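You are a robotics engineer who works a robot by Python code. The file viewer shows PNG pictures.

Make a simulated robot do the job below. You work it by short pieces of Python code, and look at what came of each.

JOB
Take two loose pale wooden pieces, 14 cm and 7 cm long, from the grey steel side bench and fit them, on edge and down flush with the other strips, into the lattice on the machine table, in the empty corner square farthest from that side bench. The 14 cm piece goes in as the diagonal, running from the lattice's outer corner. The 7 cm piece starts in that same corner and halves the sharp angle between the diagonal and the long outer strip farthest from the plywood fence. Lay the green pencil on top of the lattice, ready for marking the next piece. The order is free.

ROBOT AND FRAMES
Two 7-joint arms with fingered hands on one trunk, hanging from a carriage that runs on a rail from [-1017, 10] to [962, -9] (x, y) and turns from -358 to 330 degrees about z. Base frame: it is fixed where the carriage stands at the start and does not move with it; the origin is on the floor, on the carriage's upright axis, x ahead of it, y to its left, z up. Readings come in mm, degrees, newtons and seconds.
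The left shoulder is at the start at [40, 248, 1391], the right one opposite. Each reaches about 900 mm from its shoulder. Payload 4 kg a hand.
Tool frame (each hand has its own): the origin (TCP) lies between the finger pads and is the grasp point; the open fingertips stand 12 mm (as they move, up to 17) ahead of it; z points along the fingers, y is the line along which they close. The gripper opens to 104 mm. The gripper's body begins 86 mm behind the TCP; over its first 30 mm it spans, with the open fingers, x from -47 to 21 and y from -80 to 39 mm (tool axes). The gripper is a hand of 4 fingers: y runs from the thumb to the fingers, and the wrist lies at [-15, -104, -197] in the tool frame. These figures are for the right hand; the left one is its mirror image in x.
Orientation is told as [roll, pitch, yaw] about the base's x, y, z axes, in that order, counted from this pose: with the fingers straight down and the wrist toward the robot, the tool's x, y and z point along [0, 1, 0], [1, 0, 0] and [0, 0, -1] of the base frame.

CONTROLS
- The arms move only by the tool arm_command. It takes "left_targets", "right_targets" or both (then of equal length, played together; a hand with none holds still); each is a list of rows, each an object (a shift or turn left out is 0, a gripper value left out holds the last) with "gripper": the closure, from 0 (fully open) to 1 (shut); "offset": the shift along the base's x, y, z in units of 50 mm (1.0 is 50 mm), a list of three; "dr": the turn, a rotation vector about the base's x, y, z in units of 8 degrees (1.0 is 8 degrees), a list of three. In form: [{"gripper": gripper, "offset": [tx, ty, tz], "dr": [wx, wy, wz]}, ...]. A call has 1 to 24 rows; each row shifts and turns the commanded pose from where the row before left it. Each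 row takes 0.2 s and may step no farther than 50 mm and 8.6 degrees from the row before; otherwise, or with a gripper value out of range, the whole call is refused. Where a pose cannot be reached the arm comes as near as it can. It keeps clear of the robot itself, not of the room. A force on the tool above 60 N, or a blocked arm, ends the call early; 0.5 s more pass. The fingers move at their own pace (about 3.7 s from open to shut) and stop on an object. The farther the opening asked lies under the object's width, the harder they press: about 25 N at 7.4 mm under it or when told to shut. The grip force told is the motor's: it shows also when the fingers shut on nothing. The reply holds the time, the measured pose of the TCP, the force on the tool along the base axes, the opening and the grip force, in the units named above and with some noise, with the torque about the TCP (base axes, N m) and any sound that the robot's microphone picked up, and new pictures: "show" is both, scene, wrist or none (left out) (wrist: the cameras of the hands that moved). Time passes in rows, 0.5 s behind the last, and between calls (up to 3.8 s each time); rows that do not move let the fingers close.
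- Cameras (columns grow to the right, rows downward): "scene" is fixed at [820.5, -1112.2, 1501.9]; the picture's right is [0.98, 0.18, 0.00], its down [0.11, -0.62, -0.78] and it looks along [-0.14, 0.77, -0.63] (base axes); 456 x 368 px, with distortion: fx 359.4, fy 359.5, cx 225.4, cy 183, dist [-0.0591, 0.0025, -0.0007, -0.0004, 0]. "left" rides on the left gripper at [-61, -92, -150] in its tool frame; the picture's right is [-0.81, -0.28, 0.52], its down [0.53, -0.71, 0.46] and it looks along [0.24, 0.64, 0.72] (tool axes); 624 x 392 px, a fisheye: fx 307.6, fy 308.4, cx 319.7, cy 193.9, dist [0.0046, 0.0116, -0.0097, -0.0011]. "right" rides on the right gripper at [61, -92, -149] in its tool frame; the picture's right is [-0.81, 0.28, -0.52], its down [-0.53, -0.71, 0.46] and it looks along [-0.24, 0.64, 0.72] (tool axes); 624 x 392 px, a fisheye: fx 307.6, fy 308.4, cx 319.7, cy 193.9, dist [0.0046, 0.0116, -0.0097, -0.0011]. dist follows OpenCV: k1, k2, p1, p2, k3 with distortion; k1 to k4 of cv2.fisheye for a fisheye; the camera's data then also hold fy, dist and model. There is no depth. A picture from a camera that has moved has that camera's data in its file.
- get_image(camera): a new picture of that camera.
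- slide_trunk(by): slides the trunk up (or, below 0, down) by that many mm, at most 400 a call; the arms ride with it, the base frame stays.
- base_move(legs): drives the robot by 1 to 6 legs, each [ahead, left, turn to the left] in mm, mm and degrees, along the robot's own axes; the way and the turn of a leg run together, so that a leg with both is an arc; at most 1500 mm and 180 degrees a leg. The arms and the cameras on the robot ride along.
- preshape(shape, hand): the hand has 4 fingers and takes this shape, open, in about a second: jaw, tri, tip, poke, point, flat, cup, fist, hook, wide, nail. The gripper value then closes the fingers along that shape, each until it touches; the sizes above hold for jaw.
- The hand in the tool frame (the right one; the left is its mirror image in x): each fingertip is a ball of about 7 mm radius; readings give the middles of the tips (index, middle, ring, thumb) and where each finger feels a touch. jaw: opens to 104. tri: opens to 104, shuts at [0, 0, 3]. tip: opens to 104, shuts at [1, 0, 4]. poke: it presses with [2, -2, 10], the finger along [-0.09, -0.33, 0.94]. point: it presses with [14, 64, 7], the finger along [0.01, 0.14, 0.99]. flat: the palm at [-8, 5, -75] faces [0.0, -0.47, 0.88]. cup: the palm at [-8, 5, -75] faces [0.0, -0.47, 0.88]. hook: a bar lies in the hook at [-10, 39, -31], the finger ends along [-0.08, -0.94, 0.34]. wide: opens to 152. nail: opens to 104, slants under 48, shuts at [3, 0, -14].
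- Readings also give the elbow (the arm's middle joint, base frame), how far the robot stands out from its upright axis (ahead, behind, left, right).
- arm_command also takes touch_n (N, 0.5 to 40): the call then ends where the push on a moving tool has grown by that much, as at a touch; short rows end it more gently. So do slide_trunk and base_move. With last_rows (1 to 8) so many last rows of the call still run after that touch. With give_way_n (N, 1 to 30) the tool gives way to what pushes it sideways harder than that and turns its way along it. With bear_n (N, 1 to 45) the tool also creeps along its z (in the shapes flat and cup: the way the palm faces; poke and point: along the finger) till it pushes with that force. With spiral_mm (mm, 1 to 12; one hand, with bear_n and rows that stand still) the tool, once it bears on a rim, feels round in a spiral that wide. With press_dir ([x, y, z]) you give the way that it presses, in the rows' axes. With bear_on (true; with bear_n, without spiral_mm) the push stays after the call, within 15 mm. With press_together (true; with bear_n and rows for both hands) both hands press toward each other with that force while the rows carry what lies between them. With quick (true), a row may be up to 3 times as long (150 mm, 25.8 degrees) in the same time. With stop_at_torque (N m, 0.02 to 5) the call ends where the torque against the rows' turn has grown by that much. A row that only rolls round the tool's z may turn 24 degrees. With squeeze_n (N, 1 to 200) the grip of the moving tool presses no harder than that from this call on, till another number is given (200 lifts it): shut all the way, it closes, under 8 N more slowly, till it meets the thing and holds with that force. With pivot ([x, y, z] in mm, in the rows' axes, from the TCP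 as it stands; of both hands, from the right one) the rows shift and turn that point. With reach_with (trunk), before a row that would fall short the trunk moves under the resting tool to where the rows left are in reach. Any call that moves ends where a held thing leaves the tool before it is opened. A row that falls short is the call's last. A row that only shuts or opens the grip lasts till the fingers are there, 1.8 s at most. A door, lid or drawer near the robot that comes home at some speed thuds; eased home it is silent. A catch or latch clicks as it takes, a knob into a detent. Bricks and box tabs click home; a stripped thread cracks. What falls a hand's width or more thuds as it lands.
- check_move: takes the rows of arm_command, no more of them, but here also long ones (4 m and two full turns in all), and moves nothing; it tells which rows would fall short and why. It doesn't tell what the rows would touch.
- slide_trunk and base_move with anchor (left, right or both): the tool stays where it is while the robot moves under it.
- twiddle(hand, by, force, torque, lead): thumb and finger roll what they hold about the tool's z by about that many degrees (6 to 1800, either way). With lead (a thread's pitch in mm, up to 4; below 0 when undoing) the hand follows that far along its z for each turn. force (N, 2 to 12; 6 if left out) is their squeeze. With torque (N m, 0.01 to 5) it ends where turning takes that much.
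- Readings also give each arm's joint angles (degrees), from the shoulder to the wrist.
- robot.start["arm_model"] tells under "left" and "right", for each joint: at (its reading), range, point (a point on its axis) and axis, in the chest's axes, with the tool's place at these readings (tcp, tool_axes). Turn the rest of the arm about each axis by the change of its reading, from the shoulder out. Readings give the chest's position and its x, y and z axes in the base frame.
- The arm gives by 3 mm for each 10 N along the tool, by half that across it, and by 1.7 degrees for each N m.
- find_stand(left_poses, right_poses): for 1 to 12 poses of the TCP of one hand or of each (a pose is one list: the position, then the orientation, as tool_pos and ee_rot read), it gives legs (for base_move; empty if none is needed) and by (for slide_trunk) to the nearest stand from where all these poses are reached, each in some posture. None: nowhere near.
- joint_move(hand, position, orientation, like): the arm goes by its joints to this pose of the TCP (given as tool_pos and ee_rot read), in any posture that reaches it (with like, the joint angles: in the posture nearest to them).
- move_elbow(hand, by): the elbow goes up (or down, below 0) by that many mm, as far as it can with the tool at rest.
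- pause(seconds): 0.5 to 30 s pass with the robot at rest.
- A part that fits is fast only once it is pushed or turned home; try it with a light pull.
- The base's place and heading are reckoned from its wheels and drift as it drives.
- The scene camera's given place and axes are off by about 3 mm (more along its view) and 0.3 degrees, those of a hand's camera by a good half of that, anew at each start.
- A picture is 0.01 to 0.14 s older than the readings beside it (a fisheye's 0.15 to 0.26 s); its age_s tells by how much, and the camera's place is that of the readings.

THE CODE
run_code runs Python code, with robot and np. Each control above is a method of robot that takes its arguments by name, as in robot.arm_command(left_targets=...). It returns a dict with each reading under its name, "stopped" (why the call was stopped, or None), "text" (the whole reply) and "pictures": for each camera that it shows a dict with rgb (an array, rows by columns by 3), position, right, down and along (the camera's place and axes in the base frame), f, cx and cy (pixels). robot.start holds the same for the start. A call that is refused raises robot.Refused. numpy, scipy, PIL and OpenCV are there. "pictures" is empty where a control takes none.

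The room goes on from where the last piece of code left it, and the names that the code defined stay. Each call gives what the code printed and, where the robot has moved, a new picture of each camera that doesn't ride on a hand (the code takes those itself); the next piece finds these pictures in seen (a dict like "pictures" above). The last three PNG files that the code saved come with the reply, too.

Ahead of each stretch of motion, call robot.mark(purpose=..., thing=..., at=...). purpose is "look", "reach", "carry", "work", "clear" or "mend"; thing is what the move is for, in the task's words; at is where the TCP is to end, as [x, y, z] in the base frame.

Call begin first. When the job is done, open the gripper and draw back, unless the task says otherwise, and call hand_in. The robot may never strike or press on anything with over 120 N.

Request:
begin()

```text
The code runs in /workdir/runs/start0.
time_s: 0.0
left_tool_pos: [458.8, 33.9, 1073.8]
left_ee_rot: [0.0, -0.1, 0.0]
left_contact_force: [0.2, 0.0, 0.1]
left_torque: [0.06, 0.02, -0.03]
left_width: 103.6
left_grasp_force: 0.1
left_shape: jaw
left_fingertips: [[-5.8, 58.2, 3.1], [12.1, 59.0, 3.9], [27.5, 59.9, -0.4], [0.2, -58.9, 2.5]]
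left_joint angles: [12.0, 2.2, -36.4, 120.0, -13.0, -98.1, 32.5]
left_elbow: [132.9, 241.4, 1079.9]
right_tool_pos: [396.7, -291.5, 1113.5]
right_ee_rot: [0.1, 0.0, -0.1]
right_contact_force: [-0.3, -0.1, -0.4]
right_torque: [0.02, 0.01, -0.05]
right_width: 103.8
right_grasp_force: 0.1
right_shape: jaw
right_fingertips: [[6.1, 58.5, 2.6], [-11.0, 59.0, 4.6], [-28.0, 59.4, 0.2], [-0.1, -58.6, 2.4]]
right_joint angles: [3.1, 89.3, -20.6, 143.4, 41.4, -61.5, 66.4]
right_elbow: [69.9, -572.0, 1378.9]
trunk travel left (down, up): [-513.0, 250.0]
robot x, y, heading: [2.7, 3.2, -0.2]
stands out: [535.0, 94.0, 319.0, 642.0]
chest position: [-0.1, -0.5, 1390.9]
chest axes: [[1.0, 0.0, 0.0], [0.0, 1.0, 0.0], [0.0, 0.0, 1.0]]
at 0 s; pictures: scene
```

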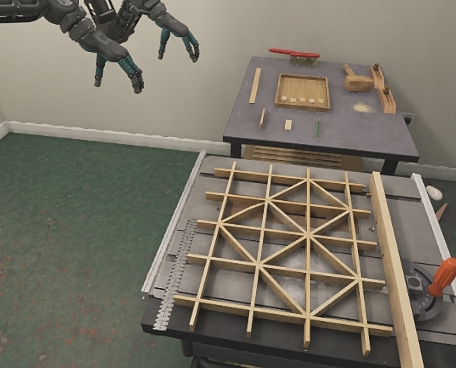

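```python
import numpy as np, cv2
from PIL import Image
print(robot.start.keys())
print(robot.start['text'])
print(robot.start['arm_model'])
p=robot.get_image(camera='scene')
print(p.keys())
for k,v in p['pictures'].items():
    print(k,{a:b for a,b in v.items() if a!='rgb'})
sc=p['pictures']['scene']
Image.fromarray(sc['rgb']).resize((456*3,368*3),Image.BICUBIC).save('s.png')
for c in ['left','right']:
    q=robot.get_image(camera=c)['pictures'][c]
    print(c,{a:b for a,b in q.items() if a!='rgb'})
    Image.fromarray(q['rgb']).resize((624*2,392*2),Image.BICUBIC).save(c+'.png')
```

```text
dict_keys(['stopped', 'text', 'time_s', 'left_tool_pos', 'left_ee_rot', 'left_contact_force', 'left_torque', 'left_width', 'left_grasp_force', 'left_shape', 'left_fingertips', 'left_joint angles', 'left_elbow', 'right_tool_pos', 'right_ee_rot', 'right_contact_force', 'right_torque', 'right_width', 'right_grasp_force', 'right_shape', 'right_fingertips', 'right_joint angles', 'right_elbow', 'trunk travel left (down, up)', 'robot x, y, heading', 'stands out', 'chest position', 'chest axes', 'pictures', 'arm_model'])
time_s: 0.0
left_tool_pos: [458.8, 33.9, 1073.8]
left_ee_rot: [0.0, -0.1, 0.0]
left_contact_force: [0.2, 0.0, 0.1]
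left_torque: [0.06, 0.02, -0.03]
left_width: 103.6
left_grasp_force: 0.1
left_shape: jaw
left_fingertips: [[-5.8, 58.2, 3.1], [12.1, 59.0, 3.9], [27.5, 59.9, -0.4], [0.2, -58.9, 2.5]]
left_joint angles: [12.0, 2.2, -36.4, 120.0, -13.0, -98.1, 32.5]
left_elbow: [132.9, 241.4, 1079.9]
right_tool_pos: [396.7, -291.5, 1113.5]
right_ee_rot: [0.1, 0.0, -0.1]
right_contact_force: [-0.3, -0.1, -0.4]
right_torque: [0.02, 0.01, -0.05]
right_width: 103.8
right_grasp_force: 0.1
right_shape: jaw
right_fingertips: [[6.1, 58.5, 2.6], [-11.0, 59.0, 4.6], [-28.0, 59.4, 0.2], [-0.1, -58.6, 2.4]]
right_joint angles: [3.1, 89.3, -20.6, 143.4, 41.4, -61.5, 66.4]
right_elbow: [69.9, -572.0, 1378.9]
trunk travel left (down, up): [-513.0, 250.0]
robot x, y, heading: [2.7, 3.2, -0.2]
stands out: [535.0, 94.0, 319.0, 642.0]
chest position: [-0.1, -0.5, 1390.9]
chest axes: [[1.0, 0.0, 0.0], [0.0, 1.0, 0.0], [0.0, 0.0, 1.0]]
{'left': {'at': [11.99, 2.15, -36.36, 120.02, -13.04, -98.11, 32.49], 'range': [[-66.0, 170.0], [-23.0, 147.0], [-147.0, 147.0], [2.0, 144.0], [-164.0, 164.0], [-115.0, 115.0], [-172.0, 172.0]], 'point': [[40.0, 176.5, 0.0], [40.0, 248.3, 0.0], [60.2, 251.9, -95.1], [131.7, 242.2, -312.7], [215.0, 174.3, -267.3], [354.1, 47.2, -120.3], [387.2, 47.2, -164.2]], 'axis': [[0.0, -1.0, 0.0], [0.9782, 0.0, 0.2078], [-0.2076, -0.0376, 0.9775], [-0.5737, -0.8047, -0.1528], [-0.5821, 0.5318, -0.6151], [-0.4289, -0.8435, -0.3233], [-0.6017, -0.0002, 0.7987]], 'slides': [False, False, False, False, False, False, False], 'tcp': [458.5, 32.2, -317.5], 'tool_axes': [[-0.0002, 1.0, 0.0002], [1.0, 0.0002, -0.0002], [-0.0002, 0.0002, -1.0]]}, 'right': {'at': [3.07, 89.32, -20.57, 143.44, 41.35, -61.5, 66.44], 'range': [[-66.0, 170.0], [-23.0, 147.0], [-147.0, 147.0], [2.0, 144.0], [-164.0, 164.0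], [-115.0, 115.0], [-172.0, 172.0]], 'point': [[40.0, -176.5, 0.0], [40.0, -248.3, 0.0], [40.1, -345.6, -1.1], [69.5, -572.6, -13.0], [157.0, -500.2, -39.8], [292.6, -307.6, -80.3], [325.7, -307.6, -124.3]], 'axis': [[0.0, -1.0, 0.0], [-0.9986, 0.0, -0.0536], [0.0006, -0.9999, -0.0118], [0.3007, -0.011, 0.9536], [0.5676, 0.8056, -0.1697], [0.7321, -0.3996, 0.5517], [0.6018, 0.0, -0.7986]], 'slides': [False, False, False, False, False, False, False], 'tcp': [397.1, -292.6, -277.6], 'tool_axes': [[0.0, 1.0, 0.0], [1.0, 0.0, 0.0], [0.0, 0.0, -1.0]]}}
dict_keys(['stopped', 'text', 'taken', 'pictures'])
scene {'position': array([  820.5, -1112.2,  1501.9]), 'right': array([0.9841, 0.1777, 0.    ]), 'down': array([ 0.1117, -0.6188, -0.7776]), 'along': array([-0.1382,  0.7652, -0.6288]), 'f': 359.4, 'cx': 225.4, 'cy': 183.0, 'fy': 359.5, 'dist': array([-0.0591,  0.0025, -0.0007, -0.0004,  0.    ]), 'model': 'radial', 'age_s': 0.066}
left {'position': array([ 367.1,  -29.5, 1222.7]), 'right': array([-0.2753, -0.8101, -0.5176]), 'down': array([-0.713 ,  0.5332, -0.4553]), 'along': array([ 0.6448,  0.2438, -0.7244]), 'f': 307.6, 'cx': 319.7, 'cy': 193.9, 'fy': 308.4, 'dist': array([ 0.0046,  0.0116, -0.0097, -0.0011]), 'model': 'fisheye', 'age_s': 0.188}
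right {'position': array([ 306. , -229.6, 1263.4]), 'right': array([ 0.2768, -0.8103,  0.5166]), 'down': array([-0.7122, -0.5339, -0.4558]), 'along': array([ 0.6451, -0.2418, -0.7249]), 'f': 307.6, 'cx': 319.7, 'cy': 193.9, 'fy': 308.4, 'dist': array([ 0.0046,  0.0116, -0.0097, -0.0011]), 'model': 'fisheye', 'age_s': 0.224}
at 0 s; pictures: s.png, left.png, right.png
```

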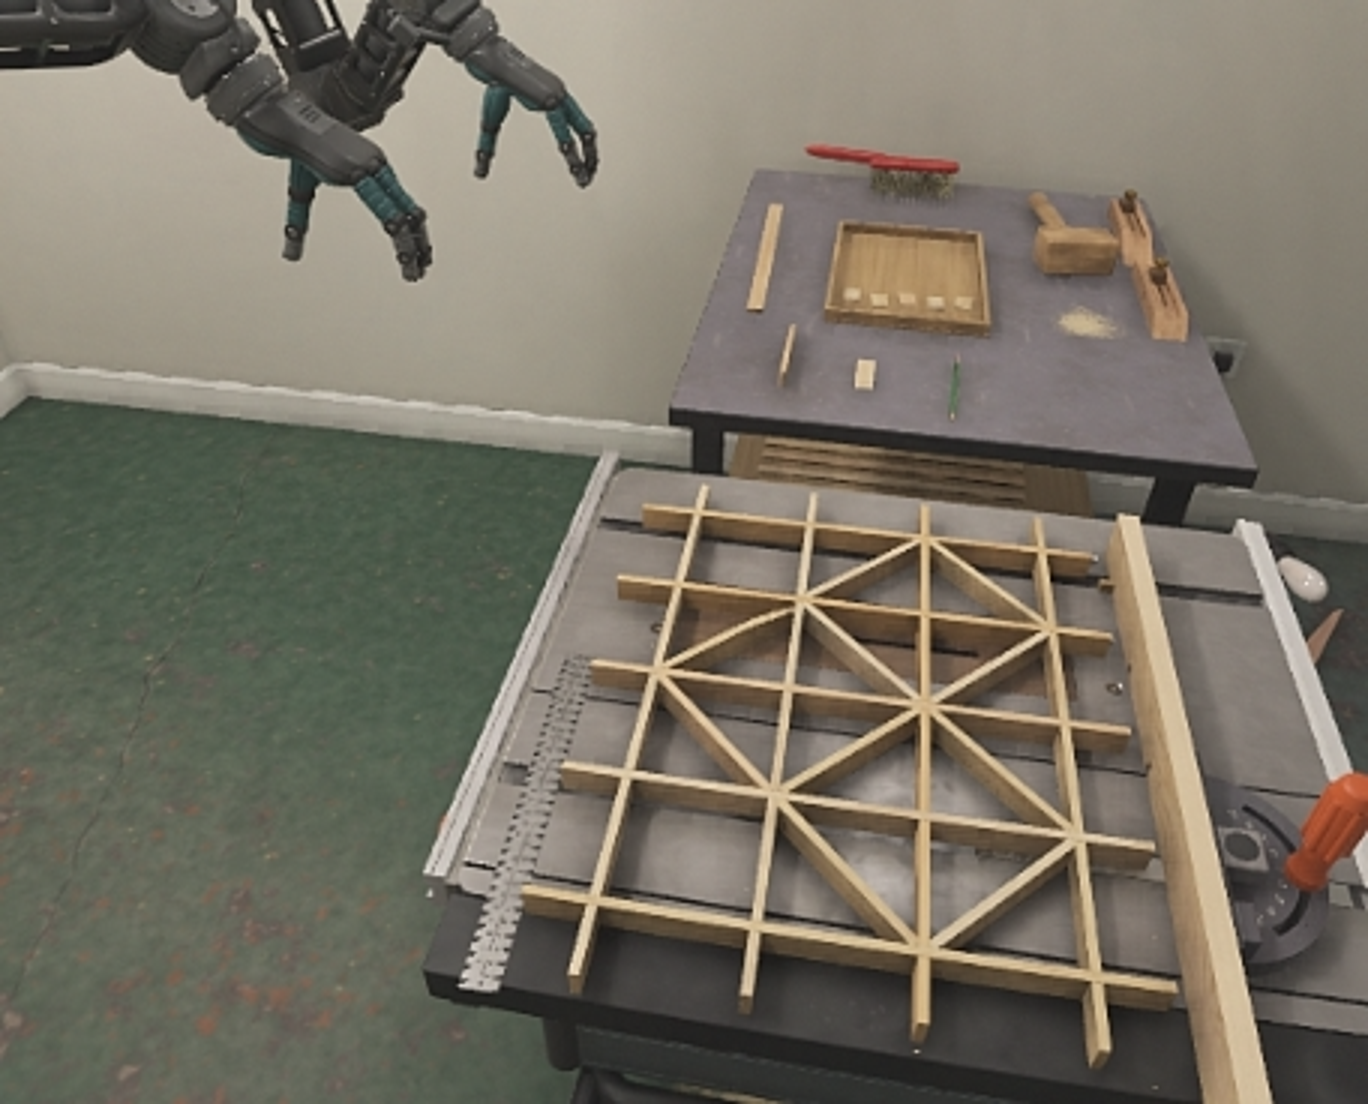

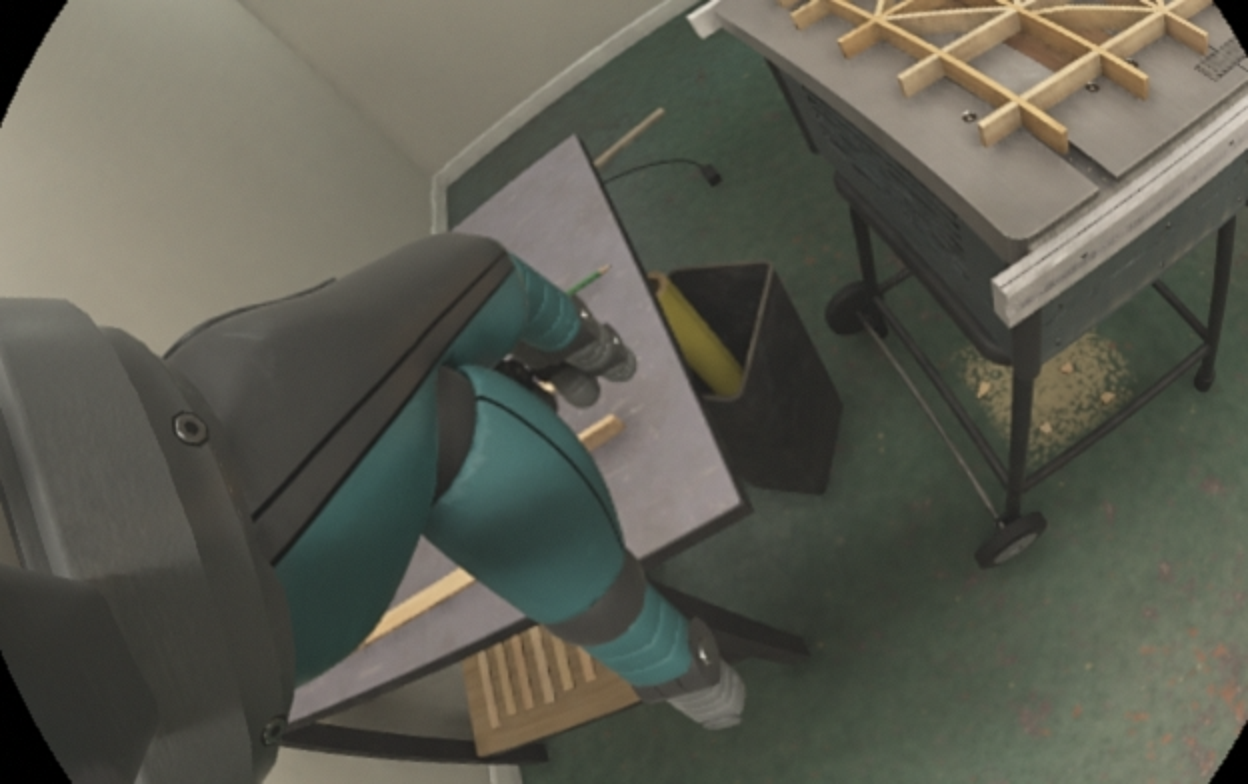

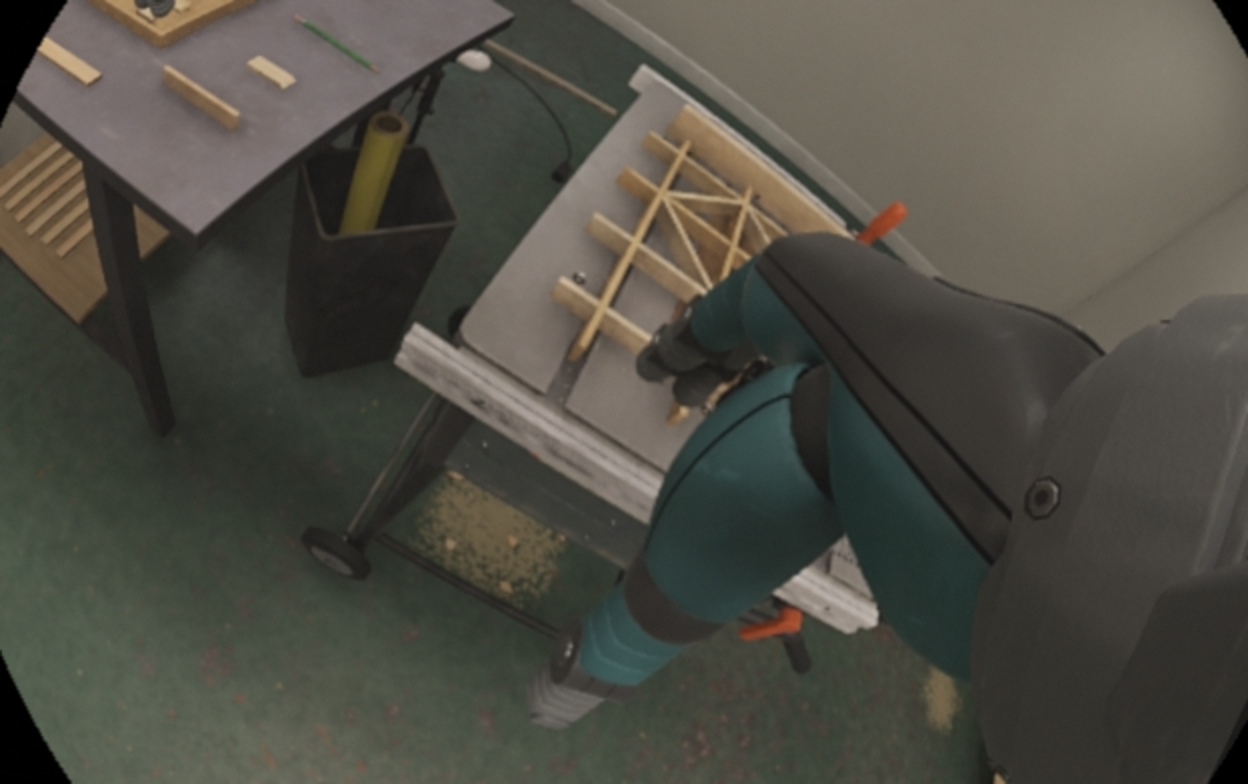

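```python
def grab(cam,n=8):
    ims=[];
    for i in range(n):
        q=robot.get_image(camera=cam)['pictures'][cam]; ims.append(q)
    o=dict(ims[-1]); o['rgb']=np.mean([i['rgb'].astype(np.float32) for i in ims],0)
    for k in ['position','right','down','along']:
        o[k]=np.mean([i[k] for i in ims],0)
    return o
def Kd(c):
    return np.array([[c['f'],0,c['cx']],[0,c['fy'],c['cy']],[0,0,1.]]),np.array(c['dist'],float)
def Rc(c):
    R=np.array([c['right'],c['down'],c['along']],float)
    u,s,vt=np.linalg.svd(R); return u@vt
def ray(c,uv):
    K,d=Kd(c); uv=np.array(uv,float).reshape(-1,1,2)
    if c['model']=='fisheye': n=cv2.fisheye.undistortPoints(uv,K,d)
    else: n=cv2.undistortPoints(uv,K,d)
    n=n.reshape(-1,2); v=np.c_[n,np.ones(len(n))]@Rc(c)
    v/=np.linalg.norm(v,axis=1)[:,None]
    return v if len(v)>1 else v[0]
def proj(c,P):
    K,d=Kd(c); P=np.array(P,float).reshape(-1,3); X=(P-c['position'])@Rc(c).T
    if c['model']=='fisheye':
        r=np.hypot(X[:,0],X[:,1]); th=np.arctan2(r,X[:,2]); td=th*(1+d[0]*th**2+d[1]*th**4+d[2]*th**6+d[3]*th**8)
        uv=np.c_[K[0,0]*td*X[:,0]/r+K[0,2],K[1,1]*td*X[:,1]/r+K[1,2]]
    else: uv=cv2.projectPoints(X.reshape(-1,1,3),np.zeros(3),np.zeros(3),K,d)[0].reshape(-1,2)
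    return uv if len(uv)>1 else uv[0]
def onz(c,uv,z):
    v=np.atleast_2d(ray(c,uv)); t=(z-c['position'][2])/v[:,2]; P=c['position']+v*t[:,None]
    return P if len(P)>1 else P[0]
def tri(obs):
    A=np.zeros((3,3));b=np.zeros(3)
    for c,uv in obs:
        v=ray(c,uv);M=np.eye(3)-np.outer(v,v);A+=M;b+=M@c['position']
    P=np.linalg.solve(A,b)
    return P,[np.round(proj(c,P)-uv,2) for c,uv in obs]
def crop(c,x0,y0,x1,y1,s,name,pts=None,lines=None,grid=10,gain=1.0):
    im=np.clip(c['rgb'][y0:y1,x0:x1].astype(np.float32)*gain,0,255)
    im=np.clip(cv2.resize(im,None,fx=s,fy=s,interpolation=cv2.INTER_CUBIC),0,255).astype(np.uint8).copy()
    f=lambda u,v:(int(round((u-x0+.5)*s-.5)),int(round((v-y0+.5)*s-.5)))
    if grid:
        for u in range((x0//grid+1)*grid,x1,grid):
            a=f(u,y0); cv2.line(im,(a[0],0),(a[0],8),(255,255,0),1); cv2.putText(im,str(u),(a[0]-12,20),0,0.4,(255,255,0),1)
            for v in range((y0//grid+1)*grid,y1,grid):
                cv2.circle(im,f(u,v),1,(0,255,255),-1)
        for v in range((y0//grid+1)*grid,y1,grid):
            a=f(x0,v); cv2.line(im,(0,a[1]),(8,a[1]),(255,255,0),1); cv2.putText(im,str(v),(10,a[1]+4),0,0.4,(255,255,0),1)
    if pts is not None:
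        for u,v in np.atleast_2d(pts): cv2.circle(im,f(u,v),3,(255,0,0),1)
    if lines is not None:
        for L in lines:
            col=(255,0,0)
            if isinstance(L,tuple): L,col=L
            for a,b in zip(L[:-1],L[1:]): cv2.line(im,f(*a),f(*b),col,1,cv2.LINE_AA)
    Image.fromarray(im).save(name)
S0=grab('scene',16);L0=grab('left',12);R0=grab('right',12)
crop(S0,240,95,335,150,14,'a.png')
crop(R0,70,0,200,75,10,'b.png')
crop(S0,165,235,290,345,10,'c.png')
```

```text
at 0 s; pictures: a.png, b.png, c.png
```

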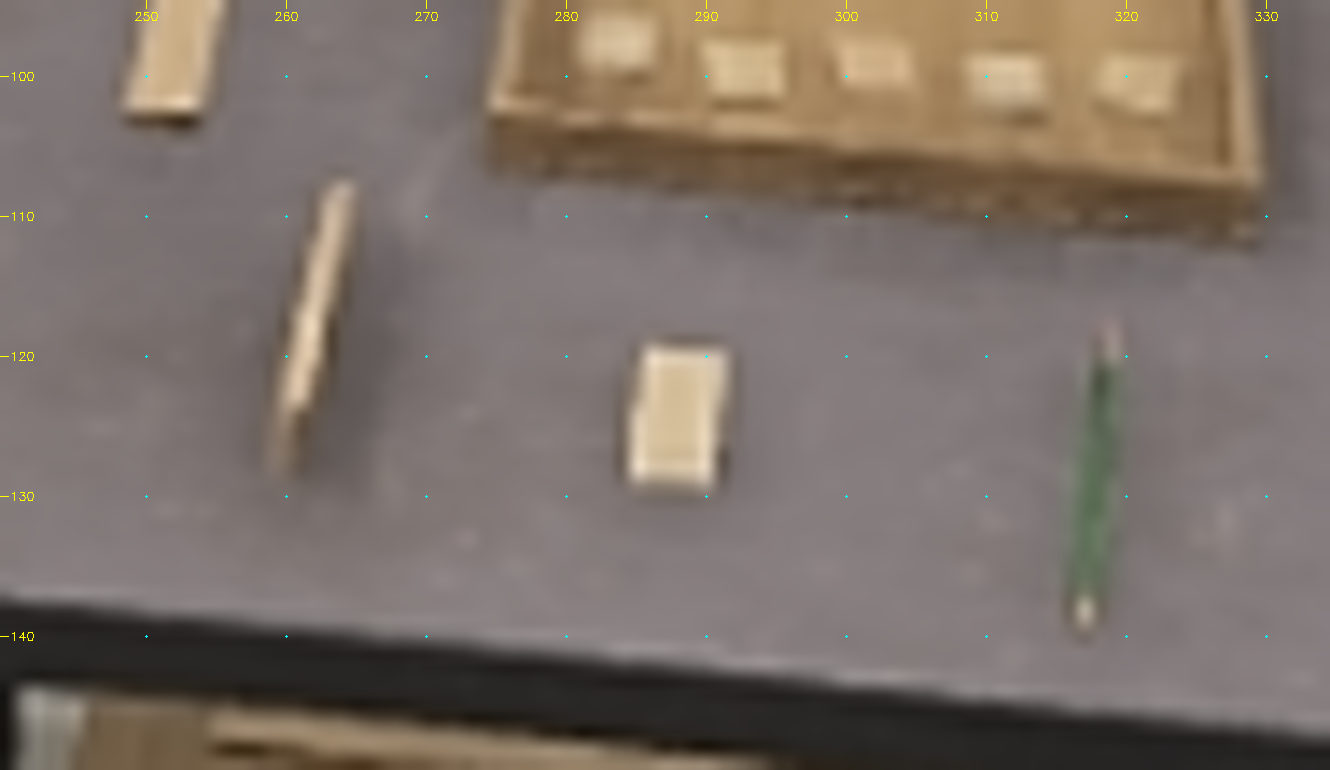

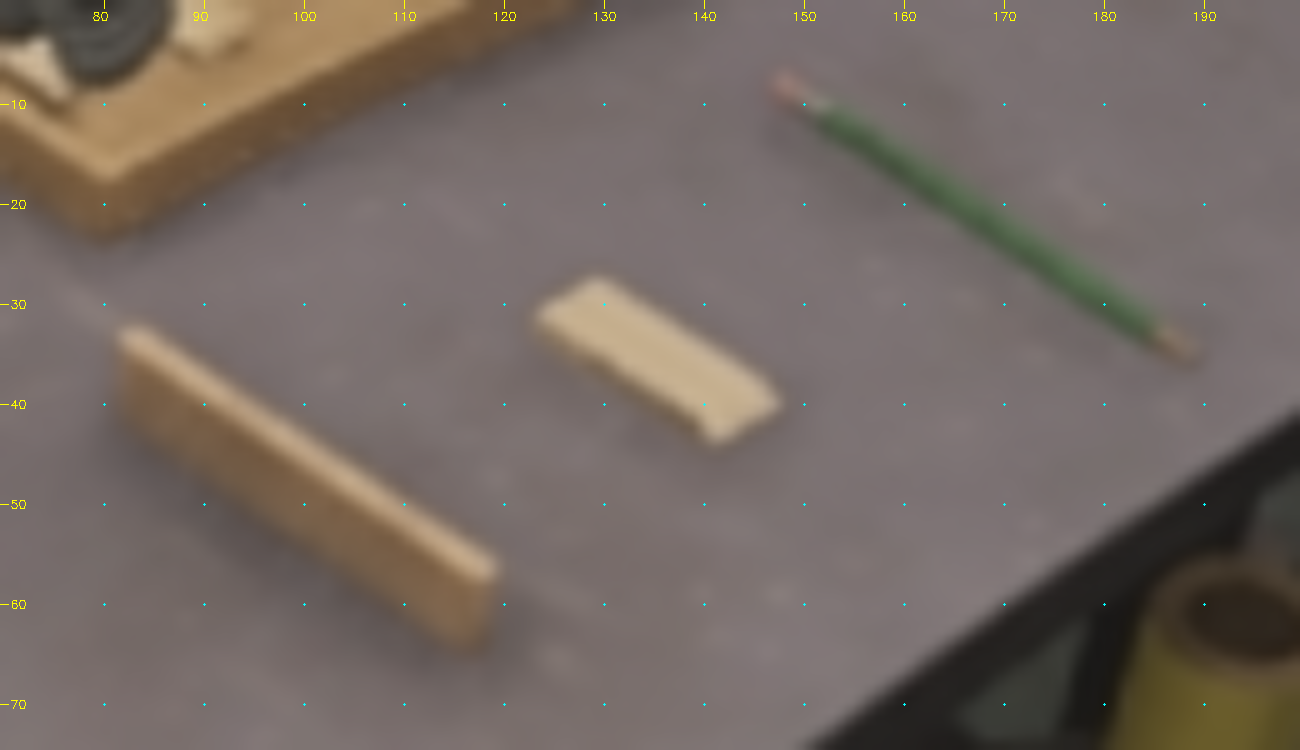

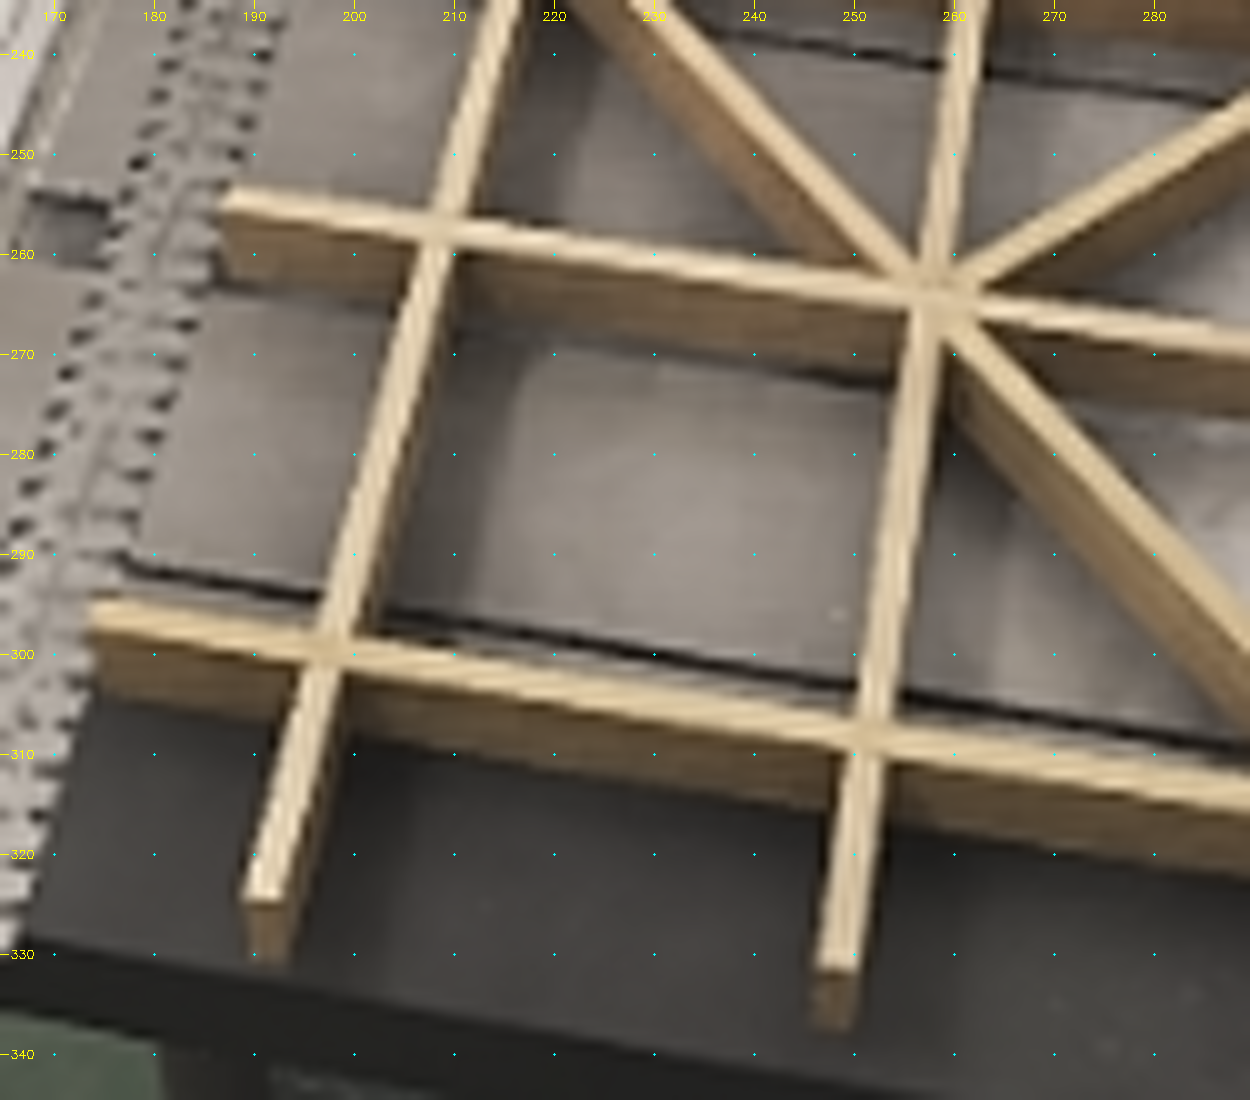

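```python
np.set_printoptions(precision=2,suppress=True,linewidth=150)
for n,a,b in [('long far top',(264,107.6),(82.3,32.7)),('long near top',(260.6,124),(118.8,56.9)),('long near bot',(259.7,128.6),(117,65)),
 ('short FL',(285.6,119.2),(123,31)),('short FR',(291.5,119.5),(129.5,27.2)),('short NR',(290.6,129.3),(148,40)),('short NL',(284.5,129),(141,44.2)),
 ('pen far',(319,117.5),(147,7.5)),('pen tip',(316.9,140.3),(189.5,35.5)),('pen green end',(317.1,137),(185,32.7))]:
    print(n,tri([(S0,a),(R0,b)]))
crop(S0,195,150,380,265,7,'a.png')
crop(L0,385,0,624,110,6,'b.png')
crop(R0,260,50,400,220,7,'c.png')
```

```text
long far top (array([735.89, 288.44, 790.99]), [array([ 0.17, -0.33]), array([-0.03,  0.65])])
long near top (array([736.1 , 154.33, 787.8 ]), [array([ 0.42, -0.69]), array([-0.07,  1.42])])
long near bot (array([733.56, 155.23, 765.52]), [array([ 0.38, -0.59]), array([-0.05,  1.23])])
short FL (array([831.95, 236.72, 772.65]), [array([ 0.16, -0.3 ]), array([-0.03,  0.53])])
short FR (array([856.13, 236.96, 773.33]), [array([ 0.13, -0.24]), array([-0.03,  0.42])])
short NR (array([856.1 , 167.07, 768.02]), [array([ 0.27, -0.48]), array([-0.06,  0.84])])
short NL (array([831.94, 168.91, 765.86]), [array([ 0.29, -0.5 ]), array([-0.06,  0.91])])
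pen far (array([969.92, 279.95, 770.55]), [array([ 0.05, -0.1 ]), array([-0.01,  0.15])])
pen tip (array([959.69, 106.43, 766.83]), [array([ 0.42, -0.74]), array([-0.11,  1.17])])
pen green end (array([959.37, 123.04, 769.44]), [array([ 0.16, -0.28]), array([-0.04,  0.44])])
at 0 s; pictures: a.png, b.png, c.png
```

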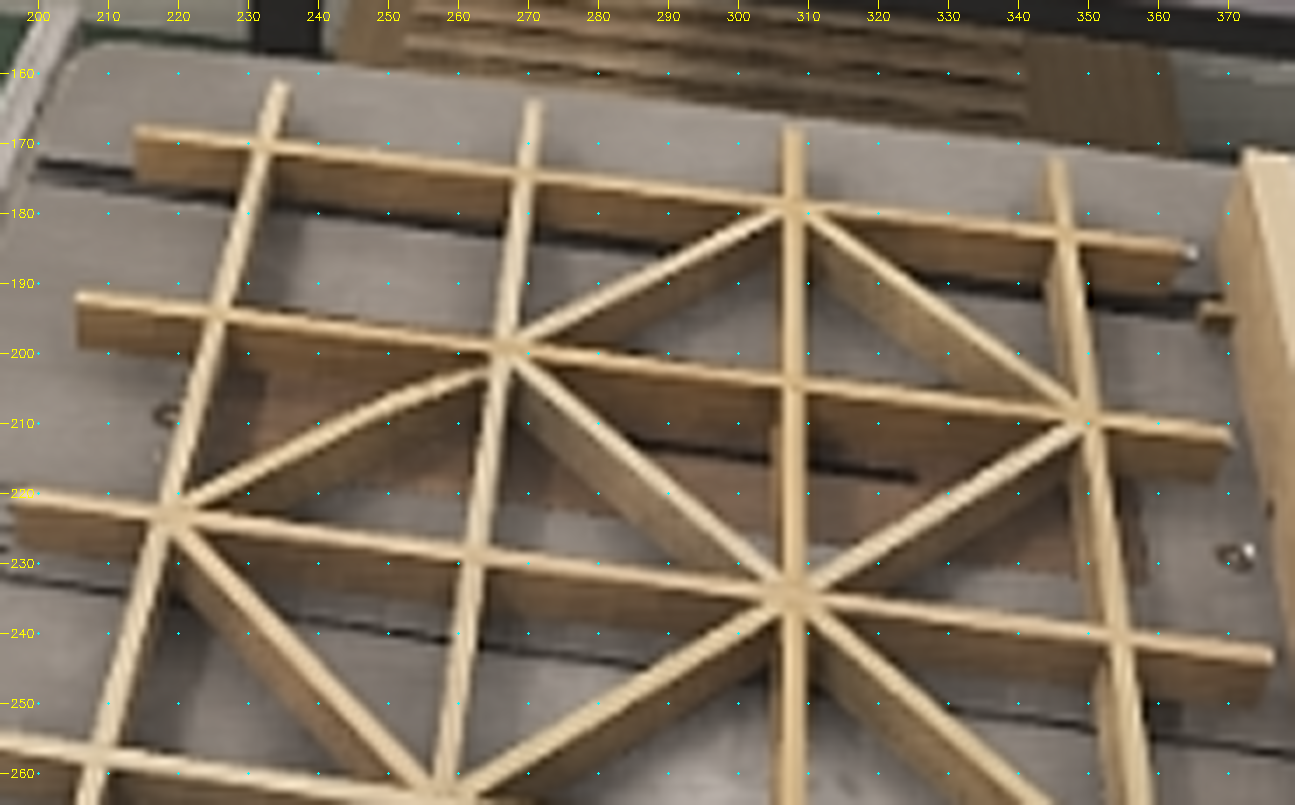

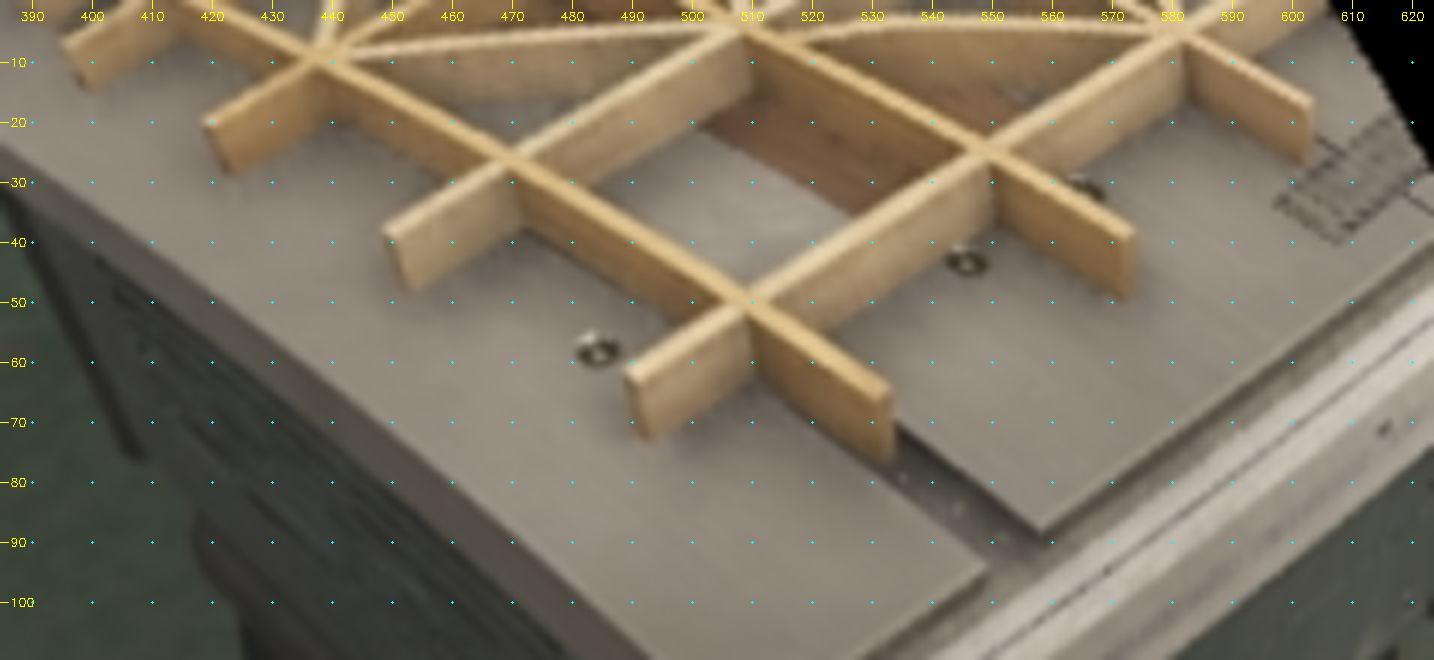

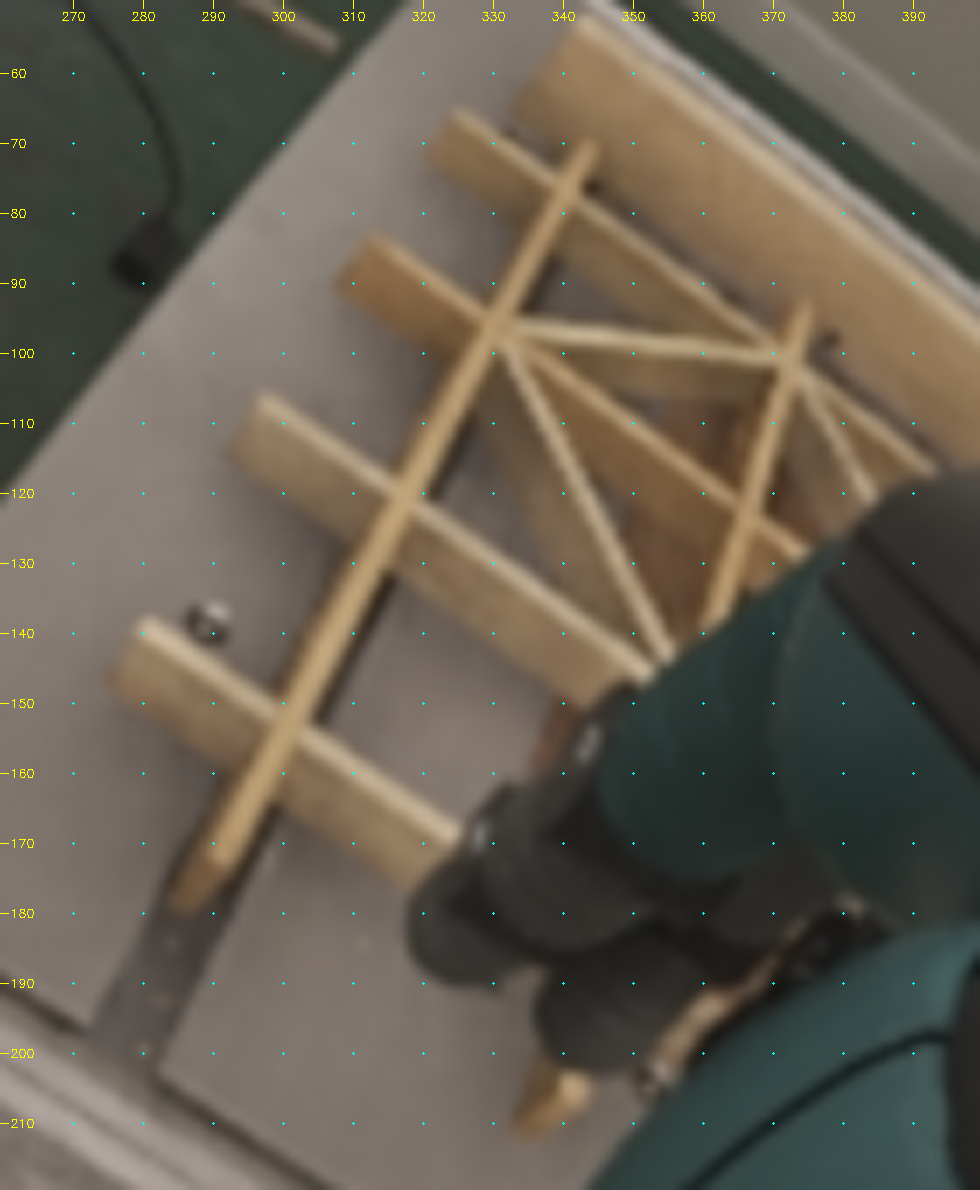

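```python
for n,o in [('00',[(S0,(232.4,170.6)),(L0,(509.3,49.5)),(R0,(301.3,153))]),
 ('10',[(S0,(269.4,174.5)),(L0,(469.7,26)),(R0,(317.3,120.3))]),
 ('20',[(S0,(307.8,178.8)),(L0,(438.5,8.7)),(R0,(330.3,95.6))]),
 ('30',[(S0,(346.8,183)),(R0,(340.6,77))]),
 ('01',[(S0,(225.9,194.2)),(L0,(549,24))]),
 ('11',[(S0,(266.8,199.3)),(L0,(508.5,3))]),
 ('21',[(S0,(307.9,204.3)),(R0,(366.4,122.5))]),
 ('31',[(S0,(350.2,209.2)),(R0,(372.3,100.8))]),
 ('02',[(S0,(218.3,223)),(L0,(581,4.5))]),
 ]:
    print(n,tri(o))
for z in [845,850,855]:
    print(z); print(onz(S0,[(197.3,299.7),(251.5,308.3),(257.6,263.9),(208.8,257.6),(218.3,223),(225.9,194.2),(232.4,170.6)],z))
```

```text
00 (array([ 696.75, -299.  ,  886.77]), [array([ 0.96, -1.16]), array([0.28, 1.81]), array([1.38, 1.55])])
10 (array([ 801.84, -297.92,  886.79]), [array([ 0.8 , -1.31]), array([-0.03,  1.76]), array([1.43, 1.53])])
20 (array([ 908.01, -298.86,  886.81]), [array([ 0.46, -1.29]), array([-0.63,  1.82]), array([1.78, 1.48])])
30 (array([1015.72, -295.71,  882.46]), [array([ 0.46, -0.66]), array([-0.12,  0.84])])
01 (array([ 697.27, -407.51,  887.3 ]), [array([ 1.01, -0.49]), array([1.51, 0.76])])
11 (array([ 803.9 , -408.77,  887.15]), [array([ 0.68, -0.46]), array([0.97, 0.52])])
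21 (array([ 910.07, -401.77,  882.25]), [array([ 0.86, -1.  ]), array([-0.14,  1.42])])
31 (array([1016.93, -400.51,  881.2 ]), [array([ 0.79, -1.01]), array([-0.16,  1.2 ])])
02 (array([ 697.88, -513.99,  886.13]), [array([ 1.12, -0.44]), array([1.36, 0.63])])
845
[[ 687.27 -703.9   845.  ]
 [ 800.97 -703.89  845.  ]
 [ 800.57 -588.49  845.  ]
 [ 687.15 -590.29  845.  ]
 [ 687.17 -476.07  845.  ]
 [ 686.37 -361.6   845.  ]
 [ 686.42 -250.11  845.  ]]
850
[[ 688.28 -707.01  850.  ]
 [ 801.12 -706.99  850.  ]
 [ 800.72 -592.48  850.  ]
 [ 688.16 -594.26  850.  ]
 [ 688.19 -480.91  850.  ]
 [ 687.39 -367.31  850.  ]
 [ 687.44 -256.67  850.  ]]
855
[[ 689.3  -710.11  855.  ]
 [ 801.27 -710.1   855.  ]
 [ 800.87 -596.46  855.  ]
 [ 689.18 -598.24  855.  ]
 [ 689.2  -485.76  855.  ]
 [ 688.41 -373.02  855.  ]
 [ 688.46 -263.23  855.  ]]
at 0 s; pictures: none, as the robot has not moved
```

```python
from scipy.spatial.transform import Rotation as Rot
from scipy.optimize import least_squares
import time
for i in range(4):
    r=robot.get_image(camera='left'); q=r['pictures']['left']; print(q['position'],np.round(q['along'],4).tolist(),r['text'][:200],r['taken'])
print(L0['position'],R0['position'])
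AM=robot.start['arm_model']
R00=np.array([[0,1,0],[1,0,0],[0,0,-1.]]).T
def Rrpy(rpy): return Rot.from_euler('xyz',rpy,degrees=True).as_matrix()@R00
def rpyR(R): return Rot.from_matrix(R@R00.T).as_euler('xyz',degrees=True)
def fk(h,q):
    m=AM[h]; R=np.eye(3); t=np.zeros(3); pts=[]
    for i in range(7):
        a=np.array(m['axis'][i]); a/=np.linalg.norm(a); p=np.array(m['point'][i])
        pts.append(R@p+t)
        Ri=Rot.from_rotvec(a*np.radians(q[i]-m['at'][i])).as_matrix()
        t=R@(p-Ri@p)+t; R=R@Ri
    return R@np.array(m['tcp'])+t, R@np.array(m['tool_axes']).T, np.array(pts)
for h in ['left','right']:
    print(fk(h,[0]*7))
print(robot.find_stand(left_poses=[[736,221,785,0,0,0]],right_poses=[[965,195,770,0,0,-3],[844,185,770,0,0,0]])['text'])
print(robot.find_stand(left_poses=[[749,-674,880,0,0,-45],[722,-670,880,0,0,-22.5]])['text'])
print(robot.find_stand(right_poses=[[749,-674,880,0,0,-45],[722,-670,880,0,0,-22.5]])['text'])
import os; print(os.cpu_count())
```

```text
[ 367.1  -29.5 1222.7] [0.6448, 0.2438, -0.7244] taken 
[ 367.1  -29.5 1222.7] [0.6448, 0.2438, -0.7244] taken 
[ 367.1  -29.5 1222.7] [0.6448, 0.2438, -0.7244] taken 
[ 367.1  -29.5 1222.7] [0.6448, 0.2438, -0.7244] taken 
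[ 367.1  -29.5 1222.7] [ 306.  -229.6 1263.4]
(array([   4.74,  233.35, -896.3 ]), array([[ 0. ,  0.8, -0.6],
       [ 1. ,  0. ,  0. ],
       [ 0. , -0.6, -0.8]]), array([[  40.  ,  176.5 ,    0.  ],
       [  40.  ,  248.3 ,    0.  ],
       [  40.  ,  248.25,  -97.29],
       [  70.75,  248.23, -324.47],
       [  39.96,  248.33, -437.  ],
       [  40.  ,  248.34, -675.98],
       [  40.02,  248.35, -730.96]]))
(array([   4.72, -233.31, -896.45]), array([[ 0. ,  0.8, -0.6],
       [ 1. , -0. , -0. ],
       [-0. , -0.6, -0.8]]), array([[  40.  , -176.5 ,    0.  ],
       [  40.  , -248.3 ,    0.  ],
       [  40.04, -248.35,  -97.31],
       [  70.73, -248.37, -324.45],
       [  39.89, -248.34, -436.99],
       [  39.98, -248.34, -675.99],
       [  39.96, -248.3 , -731.05]]))
legs: [[384.3, -3.7, 0.0], [0.0, 0.0, 30.0]]
by: -200.0
legs: [[367.8, -3.5, 0.0], [0.0, 0.0, -90.0]]
by: -300.0
legs: [[234.3, -2.3, 0.0]]
by: -200.0
2
at 0 s; pictures: scene
```

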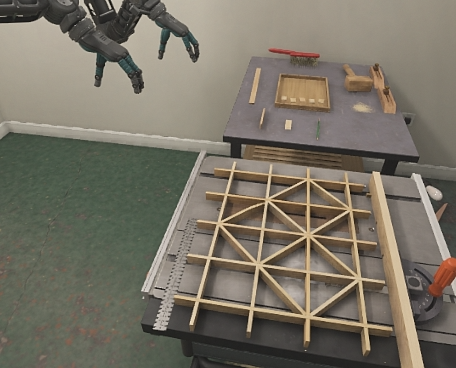

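```python
LOG=[]
def show(r,hands=('left','right'),extra=()):
    global last
    last=r; LOG.append(r)
    print('t',r['time_s'],'stopped:',r['stopped'])
    for h in hands:
        print(h,'pos',r[h+'_tool_pos'],'rot',r[h+'_ee_rot'],'F',r[h+'_contact_force'],'T',r[h+'_torque'],'w',r[h+'_width'],'g',r[h+'_grasp_force'])
        print('   tips',r[h+'_fingertips'],'q',r[h+'_joint angles'],'elb',r[h+'_elbow'])
    std=set(robot.start.keys())
    for k in r:
        if k not in std: print(k,r[k])
    print('base',r['robot x, y, heading'],'chest',r['chest position'])
robot.mark(purpose='reach',thing='14 cm wooden piece',at=[736,221,785])
r=robot.base_move(legs=[[330,-3.2,0]])
show(r); print(r['text'])
L1=grab('left');R1=grab('right')
print(L1['position'],R1['position'])
def full(c,name,s=2,**k): crop(c,0,0,c['rgb'].shape[1],c['rgb'].shape[0],s,name,grid=k.pop('grid',50),**k)
full(L1,'a.png');full(R1,'b.png')
```

```text
t 2.4 stopped: None
left pos [786.7, 32.9, 1073.2] rot [0.1, 0.0, 0.5] F [0.1, -0.4, -0.5] T [-0.01, -0.01, 0.0] w 103.6 g 0.1
   tips [[-5.8, 58.2, 3.1], [12.1, 59.0, 3.9], [27.5, 59.9, -0.4], [0.2, -58.9, 2.5]] q [12.0, 2.1, -36.4, 120.0, -13.0, -98.1, 32.5] elb [457.9, 239.9, 1078.7]
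right pos [729.7, -293.0, 1114.2] rot [0.0, -0.1, 0.5] F [0.9, -0.7, 0.7] T [0.01, 0.03, 0.0] w 103.8 g 0.0
   tips [[6.1, 58.5, 2.6], [-11.0, 59.0, 4.6], [-28.0, 59.4, 0.2], [-0.1, -58.6, 2.4]] q [3.1, 89.3, -20.6, 143.4, 41.4, -61.5, 66.4] elb [405.3, -576.1, 1378.6]
base [328.8, -2.8, 0.5] chest [328.8, -3.6, 1391.2]
time_s: 2.4
left_tool_pos: [786.7, 32.9, 1073.2]
left_ee_rot: [0.1, 0.0, 0.5]
left_contact_force: [0.1, -0.4, -0.5]
left_torque: [-0.01, -0.01, 0.0]
left_width: 103.6
left_grasp_force: 0.1
left_shape: jaw
left_fingertips: [[-5.8, 58.2, 3.1], [12.1, 59.0, 3.9], [27.5, 59.9, -0.4], [0.2, -58.9, 2.5]]
left_joint angles: [12.0, 2.1, -36.4, 120.0, -13.0, -98.1, 32.5]
left_elbow: [457.9, 239.9, 1078.7]
right_tool_pos: [729.7, -293.0, 1114.2]
right_ee_rot: [0.0, -0.1, 0.5]
right_contact_force: [0.9, -0.7, 0.7]
right_torque: [0.01, 0.03, 0.0]
right_width: 103.8
right_grasp_force: 0.0
right_shape: jaw
right_fingertips: [[6.1, 58.5, 2.6], [-11.0, 59.0, 4.6], [-28.0, 59.4, 0.2], [-0.1, -58.6, 2.4]]
right_joint angles: [3.1, 89.3, -20.6, 143.4, 41.4, -61.5, 66.4]
right_elbow: [405.3, -576.1, 1378.6]
trunk travel left (down, up): [-513.0, 250.0]
robot x, y, heading: [328.8, -2.8, 0.5]
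stands out: [535.0, 94.0, 318.0, 642.0]
chest position: [328.8, -3.6, 1391.2]
chest axes: [[1.0, 0.0095, 0.0001], [-0.0095, 1.0, -0.0001], [-0.0001, 0.0001, 1.0]]
[ 695.3  -29.6 1224.6] [ 636.9 -231.5 1263.3]
at 2 s; pictures: scene, a.png, b.png
```

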